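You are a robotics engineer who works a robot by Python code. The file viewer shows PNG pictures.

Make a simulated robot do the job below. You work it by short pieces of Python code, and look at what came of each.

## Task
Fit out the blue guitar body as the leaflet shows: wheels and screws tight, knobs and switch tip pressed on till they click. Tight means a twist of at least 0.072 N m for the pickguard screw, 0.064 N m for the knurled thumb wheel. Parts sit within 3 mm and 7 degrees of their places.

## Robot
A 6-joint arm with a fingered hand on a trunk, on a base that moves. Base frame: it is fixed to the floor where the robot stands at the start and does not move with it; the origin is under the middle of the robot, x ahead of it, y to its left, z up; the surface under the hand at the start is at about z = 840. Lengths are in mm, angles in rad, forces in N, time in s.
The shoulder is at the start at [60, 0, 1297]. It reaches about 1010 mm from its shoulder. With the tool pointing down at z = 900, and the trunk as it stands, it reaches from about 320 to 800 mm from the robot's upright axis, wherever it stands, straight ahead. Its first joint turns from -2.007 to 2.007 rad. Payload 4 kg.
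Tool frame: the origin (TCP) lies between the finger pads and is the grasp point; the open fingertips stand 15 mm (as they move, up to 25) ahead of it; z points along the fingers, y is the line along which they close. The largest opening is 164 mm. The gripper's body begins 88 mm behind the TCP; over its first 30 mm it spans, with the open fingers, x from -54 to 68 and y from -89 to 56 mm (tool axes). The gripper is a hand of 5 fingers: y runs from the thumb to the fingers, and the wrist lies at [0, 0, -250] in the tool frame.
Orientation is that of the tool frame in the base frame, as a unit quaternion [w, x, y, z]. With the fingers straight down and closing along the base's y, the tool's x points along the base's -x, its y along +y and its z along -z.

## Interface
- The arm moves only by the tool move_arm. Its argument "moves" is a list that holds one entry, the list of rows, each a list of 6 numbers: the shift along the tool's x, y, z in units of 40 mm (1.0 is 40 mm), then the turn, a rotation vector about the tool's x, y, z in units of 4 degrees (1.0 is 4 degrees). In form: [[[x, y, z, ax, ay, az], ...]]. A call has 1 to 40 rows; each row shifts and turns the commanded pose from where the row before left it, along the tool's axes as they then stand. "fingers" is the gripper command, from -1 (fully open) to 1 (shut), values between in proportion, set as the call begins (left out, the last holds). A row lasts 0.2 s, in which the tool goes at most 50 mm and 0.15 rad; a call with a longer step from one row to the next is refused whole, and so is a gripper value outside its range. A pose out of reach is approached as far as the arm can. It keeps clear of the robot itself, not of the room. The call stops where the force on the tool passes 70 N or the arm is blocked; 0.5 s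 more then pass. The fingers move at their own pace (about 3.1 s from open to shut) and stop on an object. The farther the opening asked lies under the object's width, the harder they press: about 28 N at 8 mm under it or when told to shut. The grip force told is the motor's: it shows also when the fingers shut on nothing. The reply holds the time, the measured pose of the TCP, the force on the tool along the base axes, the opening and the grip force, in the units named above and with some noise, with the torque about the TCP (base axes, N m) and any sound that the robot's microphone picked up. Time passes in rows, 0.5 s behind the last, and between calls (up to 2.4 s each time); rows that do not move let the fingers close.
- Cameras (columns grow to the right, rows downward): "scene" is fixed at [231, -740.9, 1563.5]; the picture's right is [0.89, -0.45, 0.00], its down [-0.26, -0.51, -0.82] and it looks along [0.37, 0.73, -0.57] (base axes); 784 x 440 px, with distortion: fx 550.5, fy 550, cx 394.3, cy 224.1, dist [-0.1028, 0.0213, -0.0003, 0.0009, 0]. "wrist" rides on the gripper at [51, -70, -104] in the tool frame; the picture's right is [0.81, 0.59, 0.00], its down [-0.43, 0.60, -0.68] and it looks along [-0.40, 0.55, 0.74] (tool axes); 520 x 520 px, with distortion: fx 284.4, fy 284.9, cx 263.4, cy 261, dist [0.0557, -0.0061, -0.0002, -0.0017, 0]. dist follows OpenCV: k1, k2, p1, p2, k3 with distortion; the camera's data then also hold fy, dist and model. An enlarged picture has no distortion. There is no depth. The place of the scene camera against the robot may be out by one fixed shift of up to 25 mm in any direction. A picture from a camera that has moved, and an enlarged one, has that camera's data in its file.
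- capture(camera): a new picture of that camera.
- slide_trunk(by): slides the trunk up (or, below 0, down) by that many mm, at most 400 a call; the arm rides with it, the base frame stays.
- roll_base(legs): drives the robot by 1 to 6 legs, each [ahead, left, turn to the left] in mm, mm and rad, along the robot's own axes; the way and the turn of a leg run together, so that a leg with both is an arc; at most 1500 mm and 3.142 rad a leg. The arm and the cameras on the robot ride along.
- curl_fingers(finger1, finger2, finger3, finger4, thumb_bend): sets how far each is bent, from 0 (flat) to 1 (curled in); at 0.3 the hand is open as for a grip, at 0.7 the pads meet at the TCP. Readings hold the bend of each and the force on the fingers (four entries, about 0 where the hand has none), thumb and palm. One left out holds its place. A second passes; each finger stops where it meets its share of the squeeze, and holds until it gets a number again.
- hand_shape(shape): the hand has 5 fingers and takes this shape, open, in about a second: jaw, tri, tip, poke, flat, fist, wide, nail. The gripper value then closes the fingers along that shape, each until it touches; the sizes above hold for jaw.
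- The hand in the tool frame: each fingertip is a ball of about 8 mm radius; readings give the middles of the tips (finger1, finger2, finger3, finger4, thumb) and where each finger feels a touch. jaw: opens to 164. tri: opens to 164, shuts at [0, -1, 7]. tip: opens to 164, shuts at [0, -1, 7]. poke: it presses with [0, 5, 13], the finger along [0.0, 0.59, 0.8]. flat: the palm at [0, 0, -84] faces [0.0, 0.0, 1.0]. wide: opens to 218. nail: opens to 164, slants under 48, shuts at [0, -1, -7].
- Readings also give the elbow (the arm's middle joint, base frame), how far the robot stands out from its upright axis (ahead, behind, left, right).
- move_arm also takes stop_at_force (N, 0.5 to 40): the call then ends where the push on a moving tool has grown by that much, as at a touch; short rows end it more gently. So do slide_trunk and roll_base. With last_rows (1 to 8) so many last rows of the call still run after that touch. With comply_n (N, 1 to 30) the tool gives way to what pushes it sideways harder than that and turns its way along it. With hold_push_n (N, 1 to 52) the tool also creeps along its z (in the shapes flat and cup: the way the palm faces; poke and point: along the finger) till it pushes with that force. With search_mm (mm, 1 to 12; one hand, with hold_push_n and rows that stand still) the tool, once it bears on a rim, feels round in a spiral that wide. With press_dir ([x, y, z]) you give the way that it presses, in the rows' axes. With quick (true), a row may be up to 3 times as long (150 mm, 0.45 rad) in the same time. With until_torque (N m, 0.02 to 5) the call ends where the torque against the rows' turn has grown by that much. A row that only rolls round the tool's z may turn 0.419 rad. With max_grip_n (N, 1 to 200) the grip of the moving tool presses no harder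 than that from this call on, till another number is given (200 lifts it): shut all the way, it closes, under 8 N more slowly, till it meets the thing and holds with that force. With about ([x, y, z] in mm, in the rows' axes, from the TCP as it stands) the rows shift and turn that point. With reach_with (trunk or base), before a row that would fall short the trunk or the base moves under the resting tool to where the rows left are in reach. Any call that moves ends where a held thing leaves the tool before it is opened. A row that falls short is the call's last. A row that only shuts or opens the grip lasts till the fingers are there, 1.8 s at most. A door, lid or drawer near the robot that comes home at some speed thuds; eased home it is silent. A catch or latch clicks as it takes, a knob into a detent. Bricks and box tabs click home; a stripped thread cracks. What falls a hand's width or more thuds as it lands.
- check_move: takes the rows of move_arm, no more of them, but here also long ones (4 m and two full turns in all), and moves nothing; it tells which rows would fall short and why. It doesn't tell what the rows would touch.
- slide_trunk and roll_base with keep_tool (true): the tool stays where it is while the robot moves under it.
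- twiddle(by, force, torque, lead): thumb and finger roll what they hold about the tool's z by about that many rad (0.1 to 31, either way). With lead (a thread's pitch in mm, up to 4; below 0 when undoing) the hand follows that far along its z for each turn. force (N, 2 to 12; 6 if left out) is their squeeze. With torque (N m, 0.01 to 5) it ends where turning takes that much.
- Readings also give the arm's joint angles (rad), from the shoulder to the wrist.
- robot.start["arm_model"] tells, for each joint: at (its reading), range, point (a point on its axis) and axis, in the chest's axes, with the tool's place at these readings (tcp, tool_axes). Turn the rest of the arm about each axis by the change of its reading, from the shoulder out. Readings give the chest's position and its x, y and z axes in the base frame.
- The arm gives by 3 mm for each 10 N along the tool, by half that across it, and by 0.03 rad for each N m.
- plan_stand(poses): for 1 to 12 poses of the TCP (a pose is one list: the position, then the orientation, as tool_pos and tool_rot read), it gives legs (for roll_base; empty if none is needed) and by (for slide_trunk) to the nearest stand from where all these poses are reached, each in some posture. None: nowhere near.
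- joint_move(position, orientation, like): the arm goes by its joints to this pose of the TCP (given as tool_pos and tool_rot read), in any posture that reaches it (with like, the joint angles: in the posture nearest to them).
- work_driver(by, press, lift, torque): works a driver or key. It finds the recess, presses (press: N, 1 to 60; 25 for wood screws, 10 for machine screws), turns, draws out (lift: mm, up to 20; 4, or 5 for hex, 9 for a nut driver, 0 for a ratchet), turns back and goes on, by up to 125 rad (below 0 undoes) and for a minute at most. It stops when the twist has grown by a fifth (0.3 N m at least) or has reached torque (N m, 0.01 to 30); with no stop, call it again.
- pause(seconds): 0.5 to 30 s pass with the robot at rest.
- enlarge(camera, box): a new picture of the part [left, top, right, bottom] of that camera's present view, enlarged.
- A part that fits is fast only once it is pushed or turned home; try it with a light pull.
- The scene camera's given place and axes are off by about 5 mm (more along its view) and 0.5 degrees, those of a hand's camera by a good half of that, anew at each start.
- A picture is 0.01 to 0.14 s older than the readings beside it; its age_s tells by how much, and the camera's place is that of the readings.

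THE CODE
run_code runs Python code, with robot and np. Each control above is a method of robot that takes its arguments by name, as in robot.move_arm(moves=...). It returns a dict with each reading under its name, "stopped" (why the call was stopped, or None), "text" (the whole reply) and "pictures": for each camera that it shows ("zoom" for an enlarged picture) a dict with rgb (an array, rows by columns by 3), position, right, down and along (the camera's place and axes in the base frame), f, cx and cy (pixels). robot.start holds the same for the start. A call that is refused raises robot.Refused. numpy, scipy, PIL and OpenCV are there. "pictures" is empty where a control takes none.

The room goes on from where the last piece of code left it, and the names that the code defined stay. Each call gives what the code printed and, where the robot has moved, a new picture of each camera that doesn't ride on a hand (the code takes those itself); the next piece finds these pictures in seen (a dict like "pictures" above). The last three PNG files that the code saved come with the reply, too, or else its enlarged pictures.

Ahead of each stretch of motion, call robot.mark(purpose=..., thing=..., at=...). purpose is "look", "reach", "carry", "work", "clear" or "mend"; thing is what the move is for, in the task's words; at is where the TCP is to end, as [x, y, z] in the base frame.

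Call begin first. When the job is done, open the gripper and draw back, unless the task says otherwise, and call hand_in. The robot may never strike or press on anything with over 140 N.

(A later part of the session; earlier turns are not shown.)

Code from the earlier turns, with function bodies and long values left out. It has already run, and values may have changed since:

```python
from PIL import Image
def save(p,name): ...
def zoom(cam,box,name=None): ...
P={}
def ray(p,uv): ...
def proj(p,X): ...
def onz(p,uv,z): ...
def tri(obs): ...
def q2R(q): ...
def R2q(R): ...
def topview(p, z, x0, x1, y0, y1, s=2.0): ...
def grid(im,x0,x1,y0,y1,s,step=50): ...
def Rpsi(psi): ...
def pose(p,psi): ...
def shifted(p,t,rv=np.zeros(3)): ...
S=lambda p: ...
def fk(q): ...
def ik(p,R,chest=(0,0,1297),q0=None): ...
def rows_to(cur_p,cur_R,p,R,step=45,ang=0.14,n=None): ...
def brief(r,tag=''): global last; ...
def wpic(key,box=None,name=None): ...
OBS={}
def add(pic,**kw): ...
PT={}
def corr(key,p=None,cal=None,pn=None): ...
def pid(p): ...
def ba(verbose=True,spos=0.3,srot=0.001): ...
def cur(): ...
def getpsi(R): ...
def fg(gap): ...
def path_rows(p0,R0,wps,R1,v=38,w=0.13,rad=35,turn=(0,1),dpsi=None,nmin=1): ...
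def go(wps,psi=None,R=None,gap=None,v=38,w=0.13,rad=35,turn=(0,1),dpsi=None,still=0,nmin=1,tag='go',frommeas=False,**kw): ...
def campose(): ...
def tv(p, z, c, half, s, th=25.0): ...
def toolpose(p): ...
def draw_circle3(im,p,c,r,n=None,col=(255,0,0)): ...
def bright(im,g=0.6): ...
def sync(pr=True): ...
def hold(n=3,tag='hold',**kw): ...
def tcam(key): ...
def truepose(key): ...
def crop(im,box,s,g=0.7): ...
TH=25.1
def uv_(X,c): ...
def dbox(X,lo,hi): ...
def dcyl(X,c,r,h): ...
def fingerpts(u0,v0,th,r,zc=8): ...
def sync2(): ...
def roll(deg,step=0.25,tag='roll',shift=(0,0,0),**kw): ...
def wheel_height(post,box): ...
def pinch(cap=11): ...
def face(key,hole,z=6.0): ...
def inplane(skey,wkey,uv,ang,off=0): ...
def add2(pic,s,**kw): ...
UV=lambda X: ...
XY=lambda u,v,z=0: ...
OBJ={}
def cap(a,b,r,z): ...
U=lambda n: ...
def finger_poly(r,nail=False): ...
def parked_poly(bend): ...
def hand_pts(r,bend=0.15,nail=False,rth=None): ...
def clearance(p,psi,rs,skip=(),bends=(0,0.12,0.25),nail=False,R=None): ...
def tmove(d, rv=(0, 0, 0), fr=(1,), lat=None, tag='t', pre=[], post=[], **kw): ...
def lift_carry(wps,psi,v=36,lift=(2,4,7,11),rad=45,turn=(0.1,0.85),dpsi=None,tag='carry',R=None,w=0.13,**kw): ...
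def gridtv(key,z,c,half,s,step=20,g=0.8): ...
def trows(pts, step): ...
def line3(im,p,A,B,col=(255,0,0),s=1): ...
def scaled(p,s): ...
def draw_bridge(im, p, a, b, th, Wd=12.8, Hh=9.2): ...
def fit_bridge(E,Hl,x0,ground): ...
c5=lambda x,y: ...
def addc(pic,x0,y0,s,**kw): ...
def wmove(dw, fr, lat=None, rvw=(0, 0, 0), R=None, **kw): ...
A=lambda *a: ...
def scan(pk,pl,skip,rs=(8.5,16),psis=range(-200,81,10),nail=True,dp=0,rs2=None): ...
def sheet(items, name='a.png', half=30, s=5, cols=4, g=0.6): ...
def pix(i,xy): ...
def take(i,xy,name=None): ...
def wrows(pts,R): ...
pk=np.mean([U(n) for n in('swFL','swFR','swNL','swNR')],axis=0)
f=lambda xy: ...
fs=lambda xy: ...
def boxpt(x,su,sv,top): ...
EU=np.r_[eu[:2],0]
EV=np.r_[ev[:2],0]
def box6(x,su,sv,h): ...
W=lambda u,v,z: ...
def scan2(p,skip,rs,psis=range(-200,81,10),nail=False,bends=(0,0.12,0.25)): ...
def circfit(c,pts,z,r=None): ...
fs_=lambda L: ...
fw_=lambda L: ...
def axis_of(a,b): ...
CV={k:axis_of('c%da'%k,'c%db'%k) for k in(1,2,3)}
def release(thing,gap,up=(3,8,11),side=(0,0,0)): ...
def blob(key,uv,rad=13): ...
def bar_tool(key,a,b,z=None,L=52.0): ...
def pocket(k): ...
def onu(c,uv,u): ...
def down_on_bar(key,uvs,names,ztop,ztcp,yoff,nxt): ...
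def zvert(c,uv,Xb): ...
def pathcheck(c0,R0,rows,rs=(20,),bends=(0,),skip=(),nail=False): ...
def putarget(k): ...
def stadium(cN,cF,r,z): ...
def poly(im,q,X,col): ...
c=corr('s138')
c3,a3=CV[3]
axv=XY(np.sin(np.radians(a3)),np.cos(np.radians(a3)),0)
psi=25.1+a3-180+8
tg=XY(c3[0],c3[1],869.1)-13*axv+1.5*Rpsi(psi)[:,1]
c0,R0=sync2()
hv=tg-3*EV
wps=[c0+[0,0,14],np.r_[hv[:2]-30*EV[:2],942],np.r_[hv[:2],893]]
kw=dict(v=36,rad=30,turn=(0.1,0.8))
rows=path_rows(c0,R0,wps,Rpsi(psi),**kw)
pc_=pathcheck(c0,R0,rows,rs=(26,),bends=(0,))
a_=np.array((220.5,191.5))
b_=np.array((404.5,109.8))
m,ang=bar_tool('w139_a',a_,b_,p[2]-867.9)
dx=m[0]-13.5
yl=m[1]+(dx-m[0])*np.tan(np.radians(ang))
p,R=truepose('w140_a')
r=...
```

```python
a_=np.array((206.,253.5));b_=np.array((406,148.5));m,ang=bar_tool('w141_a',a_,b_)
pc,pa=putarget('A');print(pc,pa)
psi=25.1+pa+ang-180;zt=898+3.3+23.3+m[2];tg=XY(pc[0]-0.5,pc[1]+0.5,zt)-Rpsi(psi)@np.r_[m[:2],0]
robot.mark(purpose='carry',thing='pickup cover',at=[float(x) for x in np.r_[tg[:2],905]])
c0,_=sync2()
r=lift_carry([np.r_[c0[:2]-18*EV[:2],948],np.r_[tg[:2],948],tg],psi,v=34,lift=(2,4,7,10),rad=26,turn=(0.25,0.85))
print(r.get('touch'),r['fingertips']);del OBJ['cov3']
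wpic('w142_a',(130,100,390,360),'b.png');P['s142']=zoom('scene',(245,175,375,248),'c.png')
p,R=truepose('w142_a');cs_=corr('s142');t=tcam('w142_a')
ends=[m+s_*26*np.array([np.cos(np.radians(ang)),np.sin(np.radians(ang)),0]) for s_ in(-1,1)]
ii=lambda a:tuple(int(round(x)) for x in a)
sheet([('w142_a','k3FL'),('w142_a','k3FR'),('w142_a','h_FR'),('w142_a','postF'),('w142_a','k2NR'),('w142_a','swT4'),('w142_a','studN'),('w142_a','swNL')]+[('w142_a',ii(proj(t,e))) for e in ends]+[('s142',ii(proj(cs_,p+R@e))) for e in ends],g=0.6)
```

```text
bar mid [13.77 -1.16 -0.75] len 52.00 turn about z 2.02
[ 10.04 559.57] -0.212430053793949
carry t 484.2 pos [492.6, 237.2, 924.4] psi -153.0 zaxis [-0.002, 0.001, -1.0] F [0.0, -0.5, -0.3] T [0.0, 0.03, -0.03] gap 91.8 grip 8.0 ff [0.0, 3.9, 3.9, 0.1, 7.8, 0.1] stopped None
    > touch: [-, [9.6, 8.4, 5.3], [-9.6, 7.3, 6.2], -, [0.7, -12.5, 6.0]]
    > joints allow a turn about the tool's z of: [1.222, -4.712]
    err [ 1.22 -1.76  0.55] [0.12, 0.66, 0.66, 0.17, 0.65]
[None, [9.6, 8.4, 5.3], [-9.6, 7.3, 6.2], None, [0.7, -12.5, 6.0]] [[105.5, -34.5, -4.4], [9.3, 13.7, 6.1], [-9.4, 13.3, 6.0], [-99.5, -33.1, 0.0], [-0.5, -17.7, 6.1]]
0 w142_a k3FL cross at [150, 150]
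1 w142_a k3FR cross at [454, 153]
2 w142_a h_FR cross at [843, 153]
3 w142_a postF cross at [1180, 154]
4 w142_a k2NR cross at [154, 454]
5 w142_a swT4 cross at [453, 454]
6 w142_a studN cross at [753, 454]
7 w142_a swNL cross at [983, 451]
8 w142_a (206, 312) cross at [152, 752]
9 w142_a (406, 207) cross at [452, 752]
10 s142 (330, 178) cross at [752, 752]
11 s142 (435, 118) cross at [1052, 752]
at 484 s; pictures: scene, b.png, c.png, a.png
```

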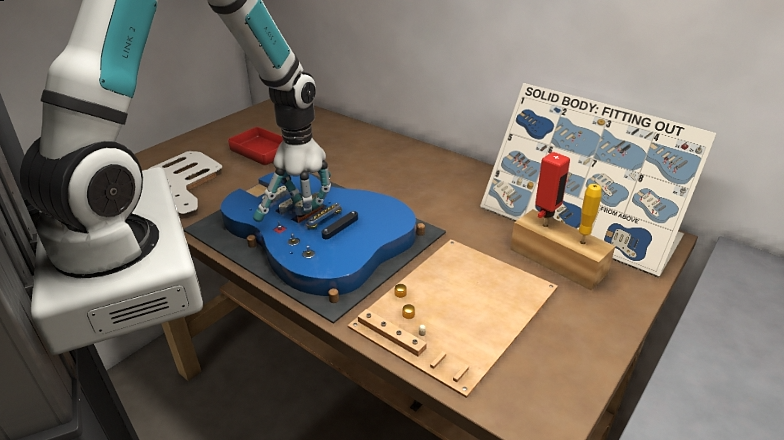

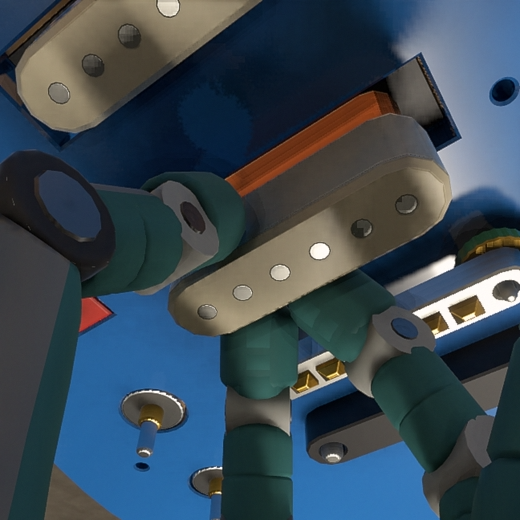

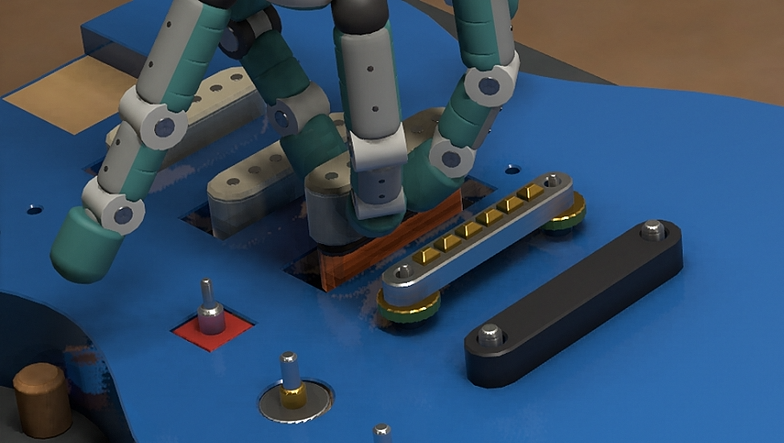

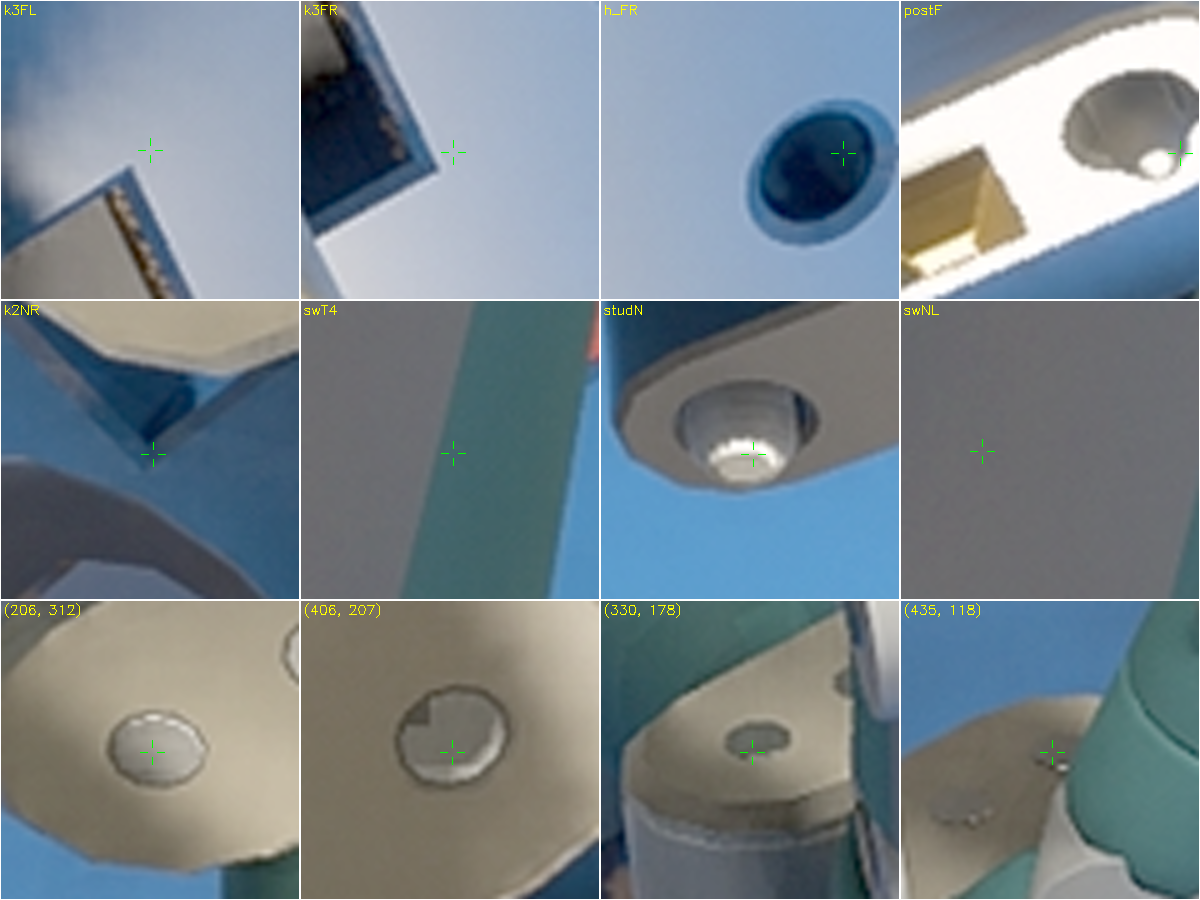

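```python
for i,xy in[(0,(131,166)),(1,(440,170)),(2,(821,172)),(3,(1156,163)),(4,(143,470)),(6,(744,467))]: take(i,xy)
take(8,(157,749),'cv3N');take(9,(453,736),'cv3F');take(10,(757,739),'cv3N');take(11,(1063,753),'cv3F');add('w142_a',pAT=(144.5,454));add('s142',pAT=(289,354.5))
ba(verbose=False,spos=0.8,srot=0.003)
p,R=truepose('w142_a');print(UV(p),getpsi(R),R[:,2])
for n in('cv3N','cv3F'): print(U(n),R.T@(PT[n]-p))
m,ang=bar_tool('w142_a',OBS[('w142_a','cv3N')],OBS[('w142_a','cv3F')]);cc=UV(p+R@m);print(cc,getpsi(R)+180-25.1-ang,putarget('A'),U('pAT'))
```

```text
wrist [ 3.36 -0.56  1.38] [ 0.18 -0.29 -0.18] sd [0.23 0.54 0.66] [0.06 0.07 0.06]
scene [ -1.27   9.86 -20.45] [0.3  0.23 0.49] cost 119.96383313948976 1390
  off w3_b p1b [-4.13  1.26]
[  7.98 546.89 922.52] -152.9768621066343 [ 0.  0. -1.]
[  9.93 535.11 923.57] [-11.71  -2.35  -1.06]
[  9.64 586.87 922.37] [40.01 -0.32  0.18]
  bar mid [14.14 -1.49 -0.74] len 52.00 turn about z 1.31
[  9.94 560.98 923.27] 0.6093449418209156 (array([ 10.04, 559.55]), np.float64(-0.2112434474275518)) [-41.35 465.36 907.81]
at 484 s; pictures: none, as the robot has not moved
```

```python
rows=[[float(a) for a in np.r_[R.T@W(0.1,-0.8,-0.5)/40,R.T@np.array([0,0,-0.2])/4]]]
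r=wmove([0,0,-17.3],fr=(0.07,0.09,0.12,0.2,0.22,0.18,0.12),R=R,pre=rows,stop_at_force=3,tag='seat')
print(r.get('touch'),r['fingertips'])
wpic('w143_a',(130,100,390,360),'a.png');P['s143']=zoom('scene',(245,175,375,248),'b.png');print(UV(truepose('w143_a')[0]))
```

```text
seat t 486.2 pos [490.8, 237.5, 905.3] psi -153.0 zaxis [-0.002, 0.001, -1.0] F [0.0, 1.1, -0.9] T [-0.01, 0.04, -0.02] gap 92.2 grip 7.6 ff [0.0, 3.9, 4.0, 0.0, 7.8, 0.0] stopped None
    > touch: [-, [9.6, 8.6, 5.3], [-8.7, 6.5, 6.5], -, [0.7, -13.0, 6.5]]
    > joints allow a turn about the tool's z of: [1.222, -4.712]
[None, [9.6, 8.6, 5.3], [-8.7, 6.5, 6.5], None, [0.7, -13.0, 6.5]] [[106.5, -34.0, -4.0], [9.3, 13.7, 6.1], [-9.4, 13.3, 6.0], [-99.5, -33.1, 0.0], [-0.5, -17.7, 6.1]]
[  8.35 544.26 904.2 ]
at 486 s; pictures: scene, a.png, b.png
```

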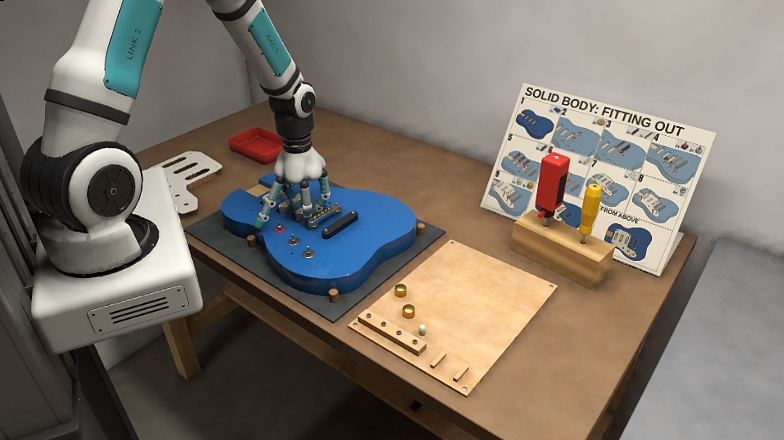

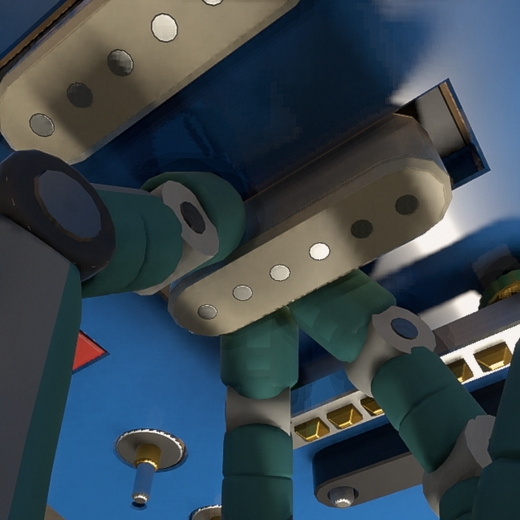

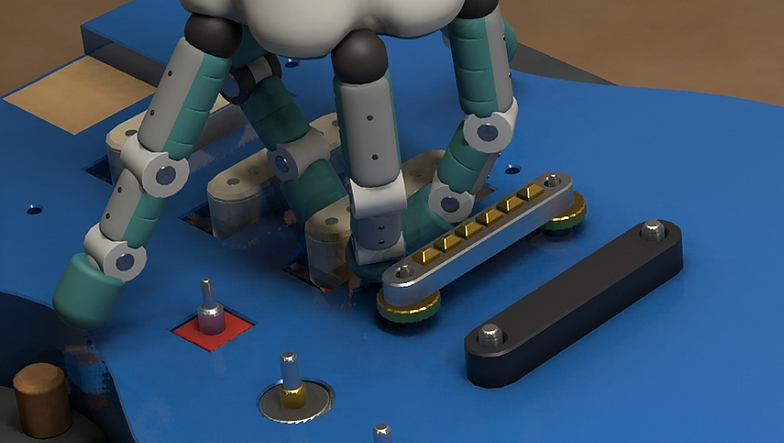

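```python
save(P['s_pg'],'a.png');P['s144']=zoom('scene',(110,140,240,213),'b.png')
Image.fromarray(gridtv('s_pg',860,(450,510),(150,190),3,20)).save('c.png')
```

```text
at 486 s; pictures: a.png, b.png, c.png
```

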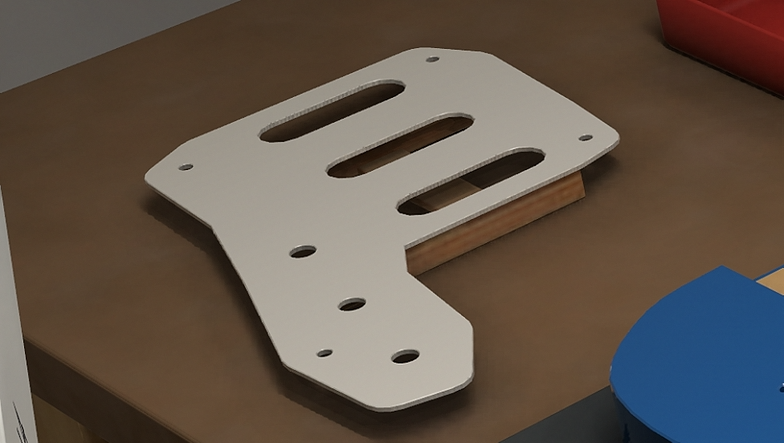

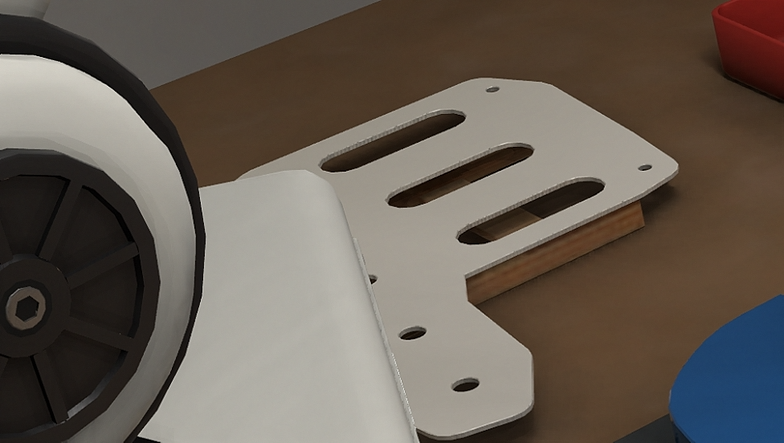

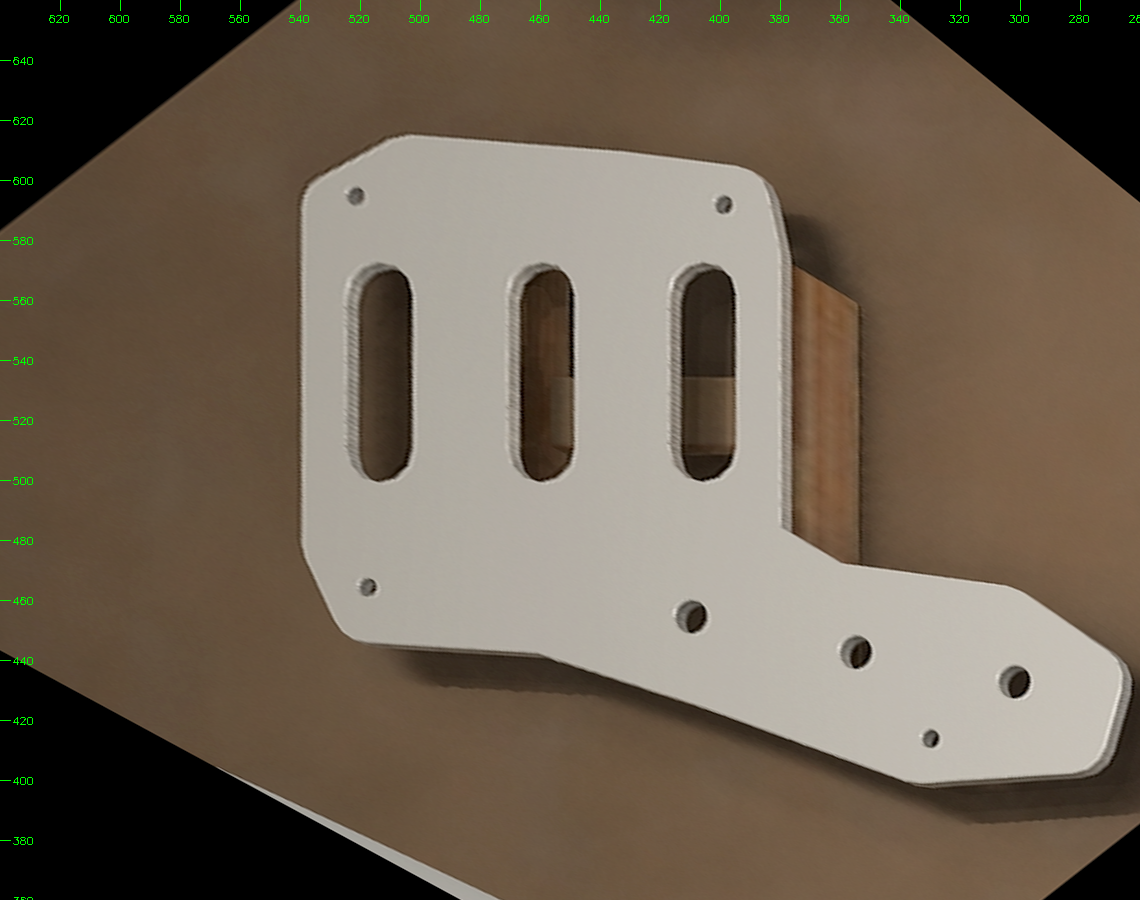

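```python
c=corr('s_pg')
gh={'gFL':(432.5,59.5),'gFR':(585.5,137.5),'gNL':(186,167),'gNR':(325,353),'gSW':(302.5,251.5),'gPA':(352,304),'gPB':(405.5,356)}
bh={'gFL':U('h_FL'),'gFR':U('h_FR'),'gNL':U('h_NL'),'gNR':U('h_NR'),'gSW':np.r_[pk[:2],0],'gPA':U('potA'),'gPB':U('potB')}
def fit2(Aq,Bq):
    ca,cb=Aq.mean(0),Bq.mean(0);H=(Aq-ca).T@(Bq-cb);th=np.arctan2(H[0,1]-H[1,0],H[0,0]+H[1,1]);Rm=np.array([[np.cos(th),-np.sin(th)],[np.sin(th),np.cos(th)]])
    return Rm,cb-Rm@ca,np.degrees(th),Bq-((Aq-ca)@Rm.T+cb)
Bq=np.array([bh[k][:2] for k in gh])
for z in(857,859,861,863):
    Aq=np.array([UV(onz(c,gh[k],z))[:2] for k in gh]);Rm,t_,th,res=fit2(Bq,Aq);print(z,np.round(t_,1),round(th,2),np.round(np.sqrt((res**2).mean()),2))
print(Bq)
im,back=tv(c,860,XY(450,510),(150,190),3,TH)
ol=[(302,190),(312,179),(395,138),(412,134),(630,151),(742,167),(762,178),(772,195),(781,262),(780,527),(840,563),(1010,586),(1025,593),(1115,655),(1122,678),(1106,748),(1090,767),(930,785),(905,781),(545,654),(365,642),(340,627),(302,548)]
OL=np.array([UV(back(q))[:2] for q in ol])-[395.6,-23.0]
x,y=OL[:,0],OL[:,1];cr=x*np.roll(y,-1)-np.roll(x,-1)*y;Ar=cr.sum()/2;C=np.array([((x+np.roll(x,-1))*cr).sum(),((y+np.roll(y,-1))*cr).sum()])/(6*Ar);Ar=abs(Ar)
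sl=22*51+np.pi*121;print(Ar-3*sl,(C*Ar-sl*np.array([10+63.7+117.7,3*559.2]))/(Ar-3*sl))
Image.fromarray(gridtv('s_pg',860,(450,535),(55,100),6,10)).save('a.png')
print(XY(485,527,870),ik(XY(485,527,870),Rpsi(25.1),chest=(73,-15,1202)))
```

```text
857 [401.  -20.5] 0.01 0.15
859 [397.6 -22.2] 0.01 0.29
861 [394.1 -24. ] 0.01 0.49
863 [390.7 -25.7] 0.01 0.7
[[125.97 618.21]
 [  3.   615.39]
 [121.82 487.64]
 [-66.53 436.76]
 [ 13.28 477.37]
 [-41.55 465.64]
 [-94.64 455.71]]
29626.3796445247 [ 30.99 523.69]
[271.5  662.75 870.  ] (array([-1.37,  1.14, -0.  ,  1.03,  0.  ,  0.97, -0.64]), np.float64(3.410605131648481e-13))
at 486 s; pictures: a.png
```

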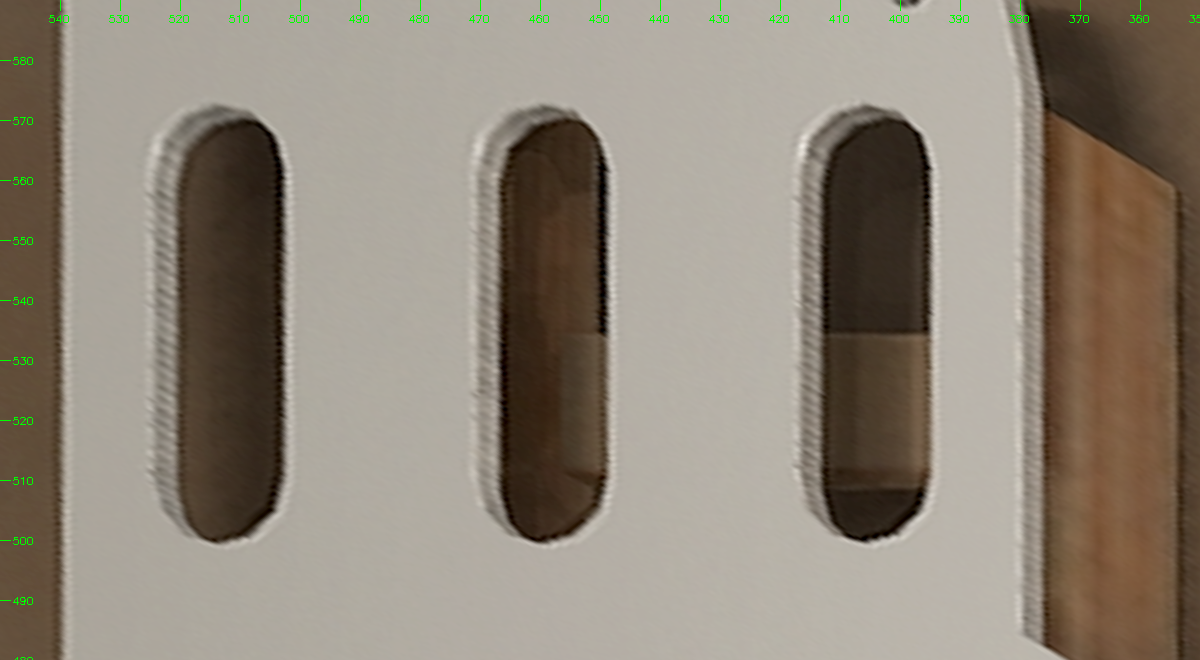

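```python
release('pickup cover',29,up=(3,8,14,14))
zoom('scene',(245,175,375,248),'c.png')
OBJ['puA']=[(A(10,533),A(10,585),10,901.6)]
tg=XY(490.1,525.6,863.5)
robot.mark(purpose='reach',thing='pickguard',at=[float(x) for x in tg])
c0,R0=sync2();wps=[c0+[0,0,6]+10*EU,np.r_[tg[:2],950],np.r_[tg[:2],897]]
kw=dict(v=30,w=0.14,rad=35,turn=(0.03,0.86),dpsi=25.1-getpsi(R0))
rows=path_rows(c0,R0,wps,Rpsi(25.1),**kw);print(len(rows),robot.check_move(moves=[rows])['text'])
r=go(wps,psi=25.1,gap=142,**kw);print(r['fingertips'],r['bend'],r['joint angles'])
wpic('w145',name='a.png');P['s145']=zoom('scene',(110,120,240,220),'b.png')
```

```text
open t 488.4 pos [489.4, 236.7, 945.3] psi -152.9 zaxis [-0.0, 0.002, -1.0] F [0.1, -0.5, 0.0] T [-0.02, -0.01, -0.02] gap 28.0 grip 0.0 ff [0.1, 0.0, 0.0, 0.0, 0.0, 0.0] stopped None
    > joints allow a turn about the tool's z of: [1.222, -4.712]
28 every row is in reach
fingertips at the last pose, as now bent (base frame): [[186.0, 587.0, 905.0], [252.0, 677.0, 889.0], [275.0, 688.0, 890.0], [384.0, 680.0, 902.0], [281.0, 647.0, 889.0]]
go t 494.3 pos [271.3, 666.4, 896.5] psi 25.3 zaxis [-0.002, -0.0, -1.0] F [0.6, 0.6, 0.0] T [0.0, 0.0, -0.02] gap 142.6 grip 0.1 ff [0.1, 0.0, 0.1, 0.0, 0.1, 0.0] stopped None
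    > joints allow a turn about the tool's z of: [3.665, -2.269]
    err [ 3.23 -0.38 -0.5 ]
[[113.5, -36.8, -10.5], [46.1, 63.2, 7.4], [-46.3, 64.3, 7.0], [-108.0, -35.8, -6.4], [0.5, -79.9, 6.9]] [0.0, 0.36, 0.35, 0.09, 0.35] [-1.363, 1.091, 0.0, 1.042, 0.003, 1.007, -0.648]
at 494 s; pictures: scene, c.png, a.png, b.png
```

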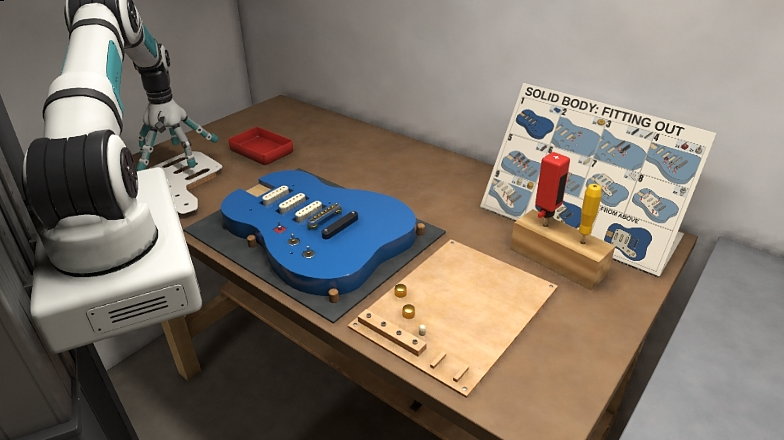

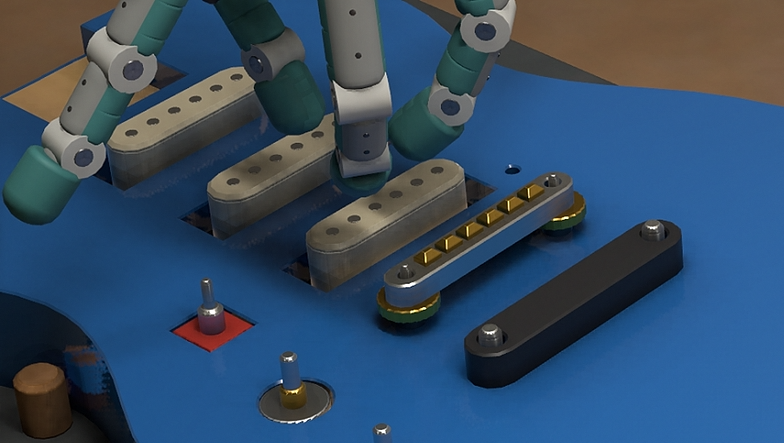

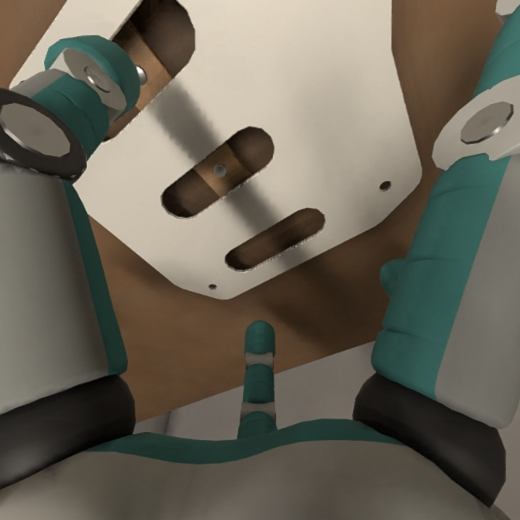

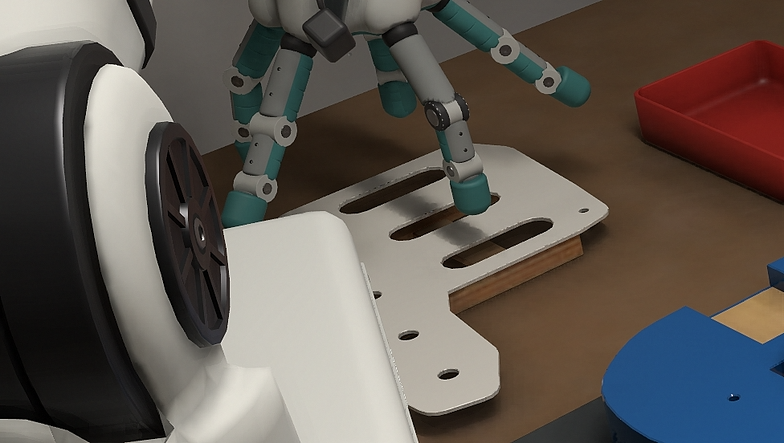

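```python
wpic('w145_a',(150,110,410,310),'a.png');wpic('w145_b',(50,0,230,180),'b.png')
print(P['w145_a']['rgb'].shape)
```

```text
(520, 520, 3)
at 494 s; pictures: a.png, b.png
```

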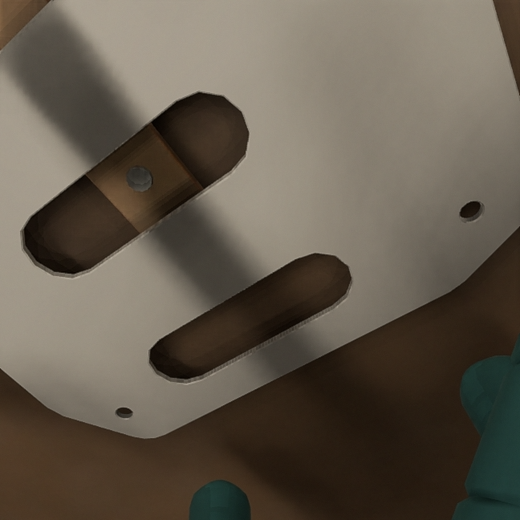

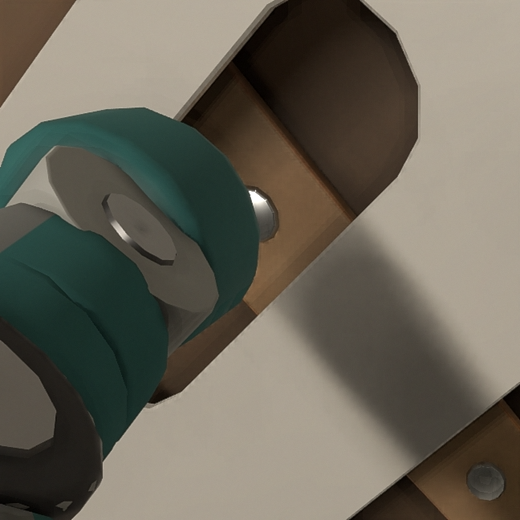

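```python
add('w145_a',gFL=(124.3,413.3),gNL=(472.5,211.5));add('s_pg',gFL=(432.7,59.3),gNL=(186,166.8))
ba(verbose=False,spos=0.8,srot=0.003);print(U('gFL'),U('gNL'),np.linalg.norm(PT['gFL']-PT['gNL']),np.linalg.norm(Bq[0]-Bq[2]))
p,R=truepose('w145_a');print(UV(p),getpsi(R),R[:,2])
cw=corr('w145_a')
for z in(856,857,858,859,860):
    a,b=UV(onz(cw,(124.3,413.3),z)),UV(onz(cw,(472.5,211.5),z));print(z,a[:2]-Bq[0],b[:2]-Bq[2],np.linalg.norm(a-b))
Image.fromarray(np.vstack([gridtv('w145',857.5,(470,535),(50,85),7,10),])).save('a.png')
Image.fromarray(gridtv('w145_b',857.5,(412,535),(45,25),12,5)).save('b.png')
```

```text
wrist [ 3.41 -0.65  1.5 ] [ 0.18 -0.3  -0.17] sd [0.22 0.54 0.65] [0.06 0.07 0.06]
scene [ -1.72  10.23 -20.42] [0.28 0.22 0.46] cost 121.16516918880038 1404
  off w3_b p1b [-4.13  1.25]
[526.1  597.71 856.78] [521.79 467.07 856.98] 130.71385598482792 130.63021010907966
[490.36 529.78 894.28] 25.087108423801926 [-0.  0. -1.]
856 [400.68 -19.9 ] [400.54 -20.55] 131.28995310868982
857 [399.95 -20.76] [399.84 -20.49] 130.36442969583257
858 [399.22 -21.62] [399.13 -20.42] 129.43890628297555
859 [398.48 -22.48] [398.43 -20.36] 128.51338287011848
860 [397.75 -23.34] [397.73 -20.29] 127.58785945726139
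at 494 s; pictures: a.png, b.png
```

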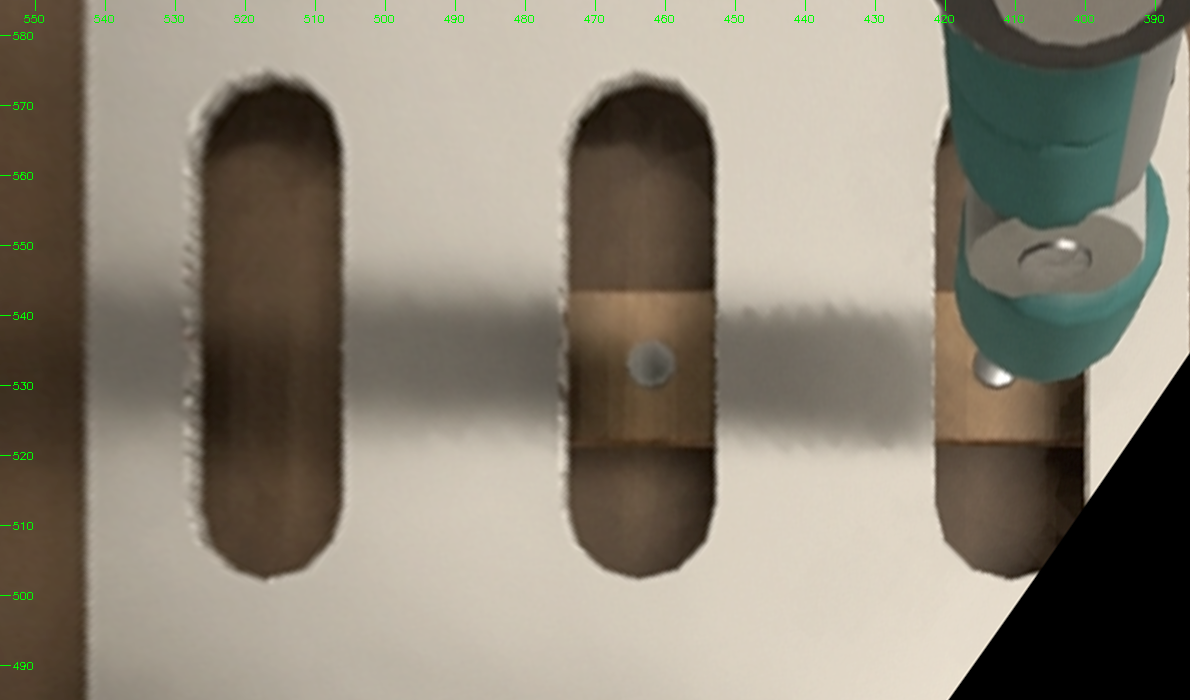

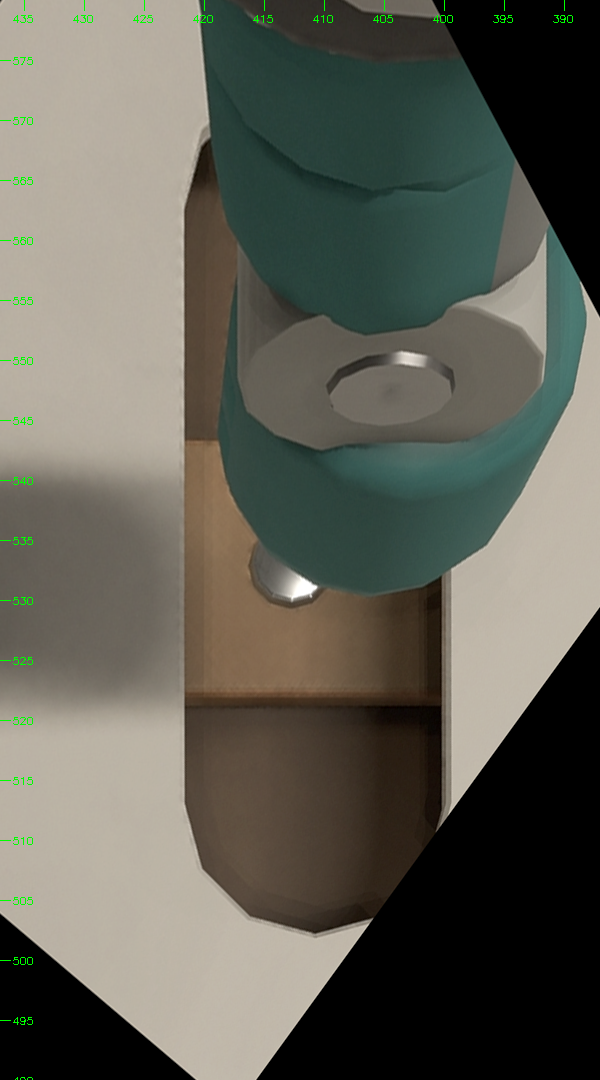

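```python
r=wmove(W(1.3,-3.3,-18.5),fr=(0.2,0.35,0.3,0.15),lat=(0.6,0.4),R=R,tag='down');print(r['fingertips'])
wpic('w146_a',(150,110,410,370),'a.png');wpic('w146_b',(50,0,230,180));wpic('w146',name='c.png')
print([proj(corr('w146_a'),PT[n]) for n in('gFL','gNL')],UV(truepose('w146_a')[0]))
Image.fromarray(gridtv('w146_b',856.8,(412,535),(45,25),12,5)).save('b.png')
```

```text
down t 495.4 pos [268.6, 667.2, 877.7] psi 25.3 zaxis [-0.004, 0.001, -1.0] F [-0.7, 0.4, -0.3] T [-0.02, 0.01, 0.0] gap 142.6 grip 0.0 ff [0.1, 0.0, 0.0, 0.1, 0.0, 0.0] stopped None
    > joints allow a turn about the tool's z of: [3.491, -2.269]
[[113.5, -36.8, -10.5], [46.1, 63.2, 7.4], [-46.3, 64.3, 7.0], [-108.0, -35.8, -6.4], [0.5, -79.9, 6.9]]
[array([110.42, 398.01]), array([482.66, 197.31])] [489.96 526.12 875.86]
at 495 s; pictures: scene, a.png, c.png, b.png
```

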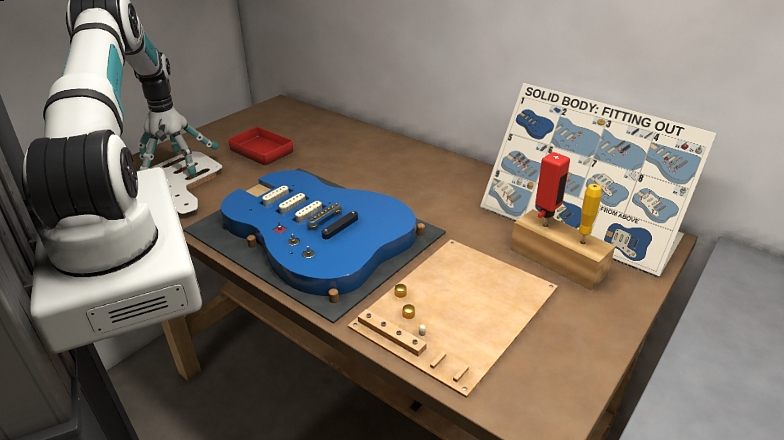

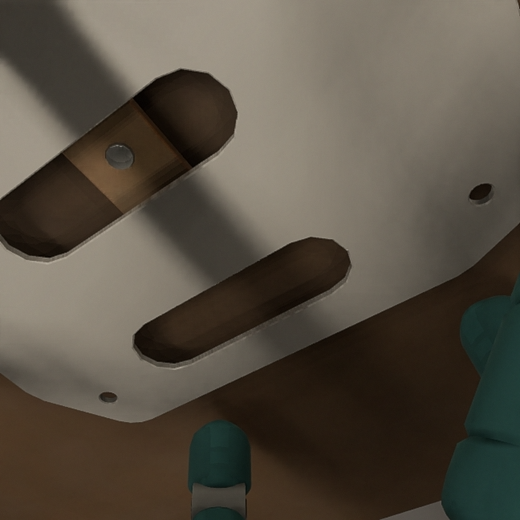

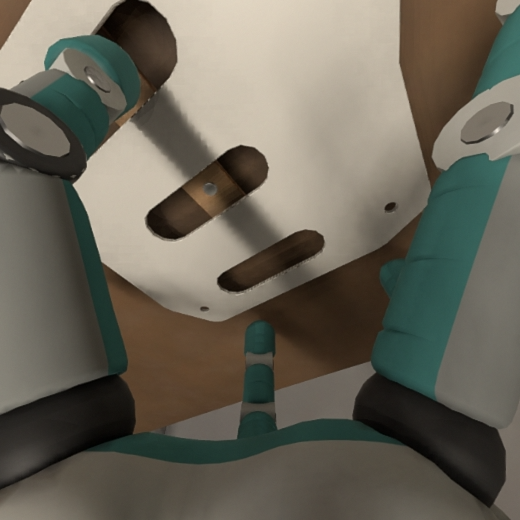

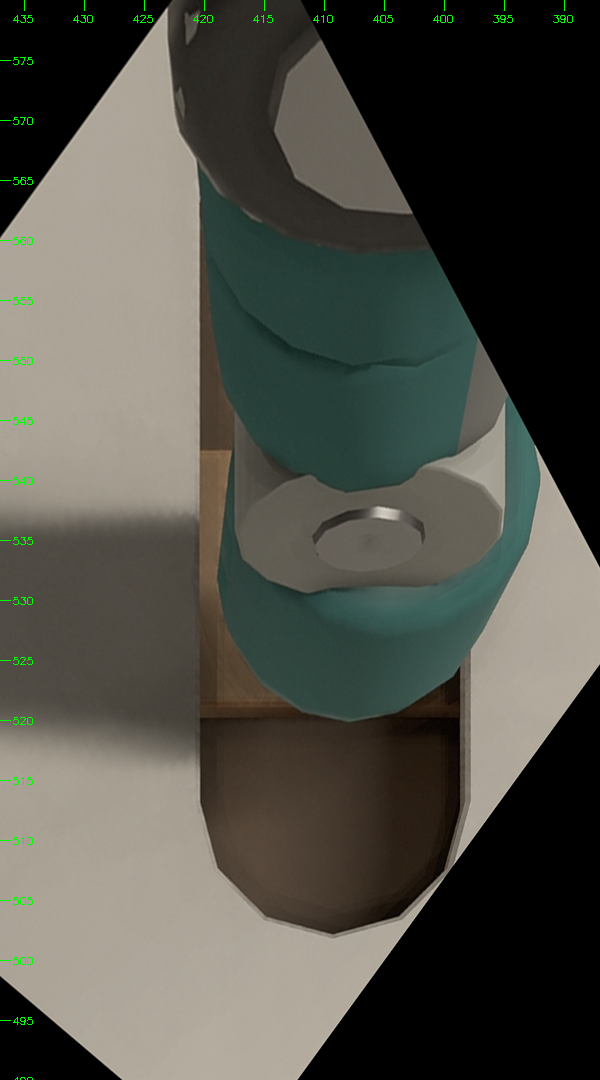

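```python
add('w146_a',gFL=(108,398),gNL=(482,194.3));ba(verbose=False,spos=0.8,srot=0.003);p,R=truepose('w146_a');print(UV(p))
r=wmove(W(0.7,0,860.8-p[2]),fr=(0.12,0.2,0.2,0.2,0.16,0.12),lat=(1,),R=R,stop_at_force=2.5,tag='down');print(r['fingertips'],r.get('touch'))
wpic('w147_a',(150,130,410,390),'a.png');wpic('w147_b',(30,0,210,180));P['s147']=zoom('scene',(130,130,230,186),'c.png')
print([proj(corr('w147_a'),PT[n]) for n in('gFL','gNL')],UV(truepose('w147_a')[0]))
Image.fromarray(gridtv('w147_b',856.8,(412,535),(45,25),12,5)).save('b.png')
```

```text
wrist [ 3.42 -0.65  1.5 ] [ 0.18 -0.3  -0.16] sd [0.22 0.54 0.65] [0.06 0.07 0.06]
scene [ -1.81  10.25 -20.45] [0.28 0.21 0.46] cost 121.74808333795322 1414
  off w3_b p1b [-4.13  1.26]
[490.42 526.06 875.72]
down t 496.9 pos [266.9, 667.3, 863.1] psi 25.3 zaxis [-0.004, 0.001, -1.0] F [0.3, -1.0, 0.1] T [0.01, 0.04, 0.03] gap 142.6 grip 0.0 ff [0.0, 0.1, 0.0, 0.1, 0.0, 0.1] stopped None
    > joints allow a turn about the tool's z of: [3.491, -2.269]
[[113.5, -36.8, -10.5], [46.1, 63.2, 7.4], [-46.3, 64.3, 7.0], [-108.0, -35.8, -6.4], [0.5, -79.9, 6.9]] None
[array([100.8 , 393.59]), array([503.68, 187.4 ])] [490.96 526.56 861.21]
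at 497 s; pictures: scene, a.png, c.png, b.png
```

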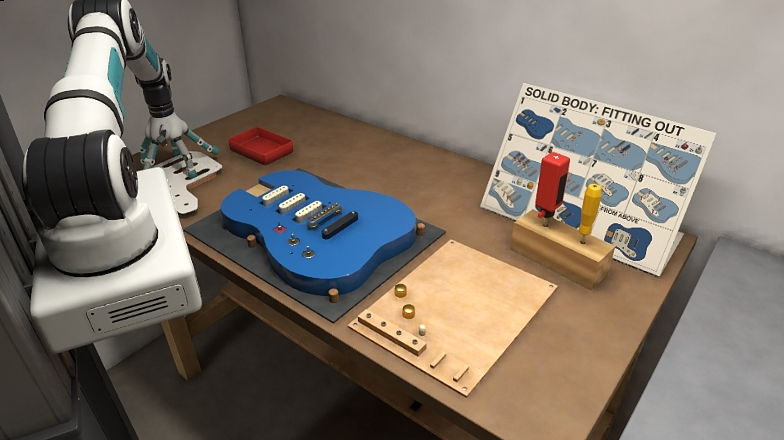

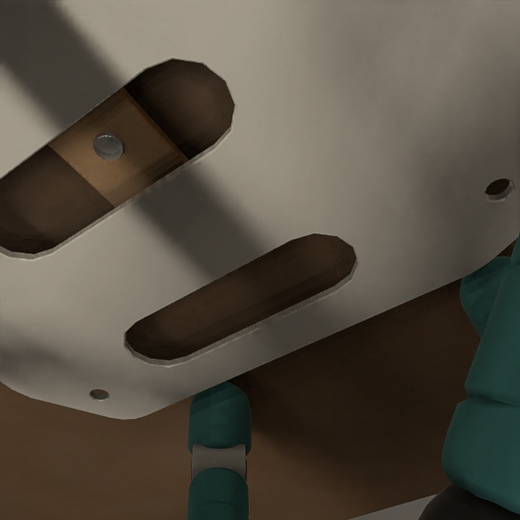

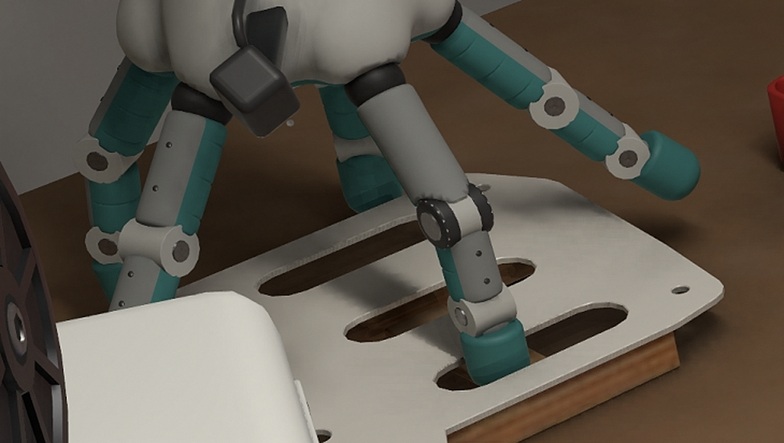

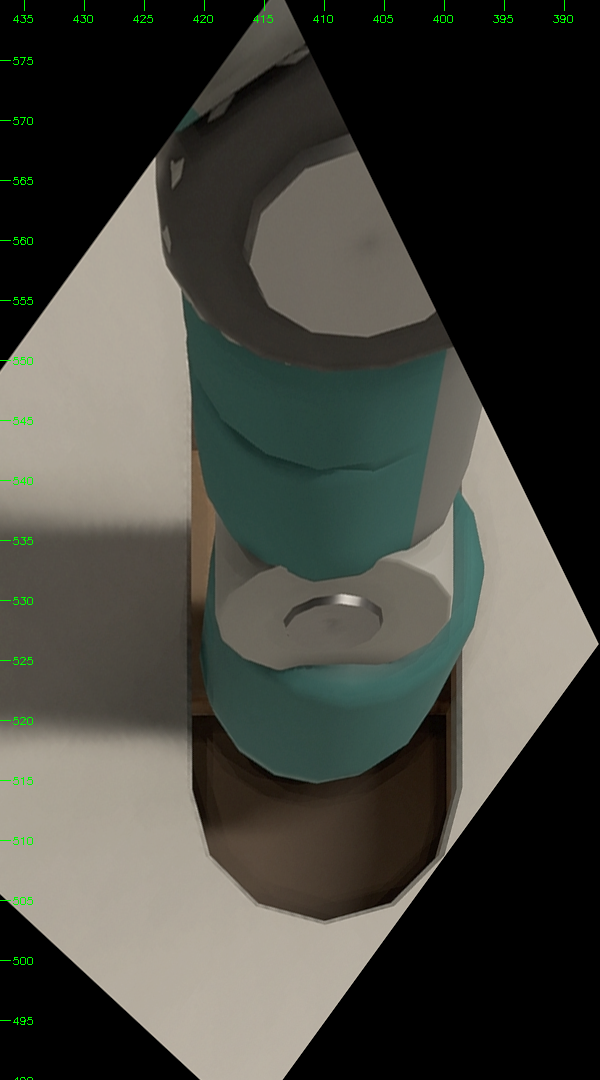

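```python
r=brief(robot.move_arm(moves=[[[0,-0.5/40,0.5/40,0,0,0]]+[[0.]*6]*2],fingers=1.0,max_grip_n=10),'pinch');print(r['fingertips'],r['bend'])
r=brief(robot.curl_fingers(finger1=0,finger4=0),'flat');print(r['fingertips'],r['bend'])
wpic('w148_a',(150,130,410,390),'a.png');P['s148']=zoom('scene',(130,130,230,186),'c.png');print(UV(truepose('w148_a')[0]))
```

```text
pinch t 498.3 pos [267.7, 665.8, 861.3] psi 25.3 zaxis [-0.002, -0.0, -1.0] F [0.7, 0.3, -1.5] T [-0.05, -0.01, 0.0] gap 132.7 grip 10.1 ff [0.1, 4.2, 4.8, 0.0, 8.7, 0.0] stopped None
    > mean force: [0.27, 0.28, 0.59]
    > touch: [-, [41.9, 53.7, 5.0], [-42.2, 53.9, 5.1], -, [0.8, -69.1, 5.7]]
    > joints allow a turn about the tool's z of: [3.491, -2.269]
[[102.6, -33.7, -0.7], [42.1, 58.9, 7.0], [-41.8, 59.4, 6.7], [-100.3, -32.7, -0.7], [0.0, -74.0, 7.3]] [0.15, 0.38, 0.38, 0.16, 0.38]
flat t 499.2 pos [267.7, 665.7, 861.2] psi 25.3 zaxis [-0.002, -0.0, -1.0] F [0.0, -0.3, -0.3] T [-0.06, -0.03, 0.02] gap 94.6 grip 8.9 ff [0.1, 4.5, 4.8, 0.1, 9.0, 0.1] stopped None
    > mean force: [-0.17, 0.5, -0.19]
    > touch: [-, [43.1, 54.5, 4.9], [-42.3, 53.6, 5.1], -, [0.2, -68.8, 4.3]]
[[101.6, -32.9, -0.6], [42.1, 58.9, 7.0], [-41.8, 59.4, 6.7], [-103.6, -34.1, -5.0], [0.0, -74.0, 7.3]] [0.15, 0.38, 0.38, 0.14, 0.38]
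[490.22 524.65 860.29]
at 499 s; pictures: scene, a.png, c.png
```

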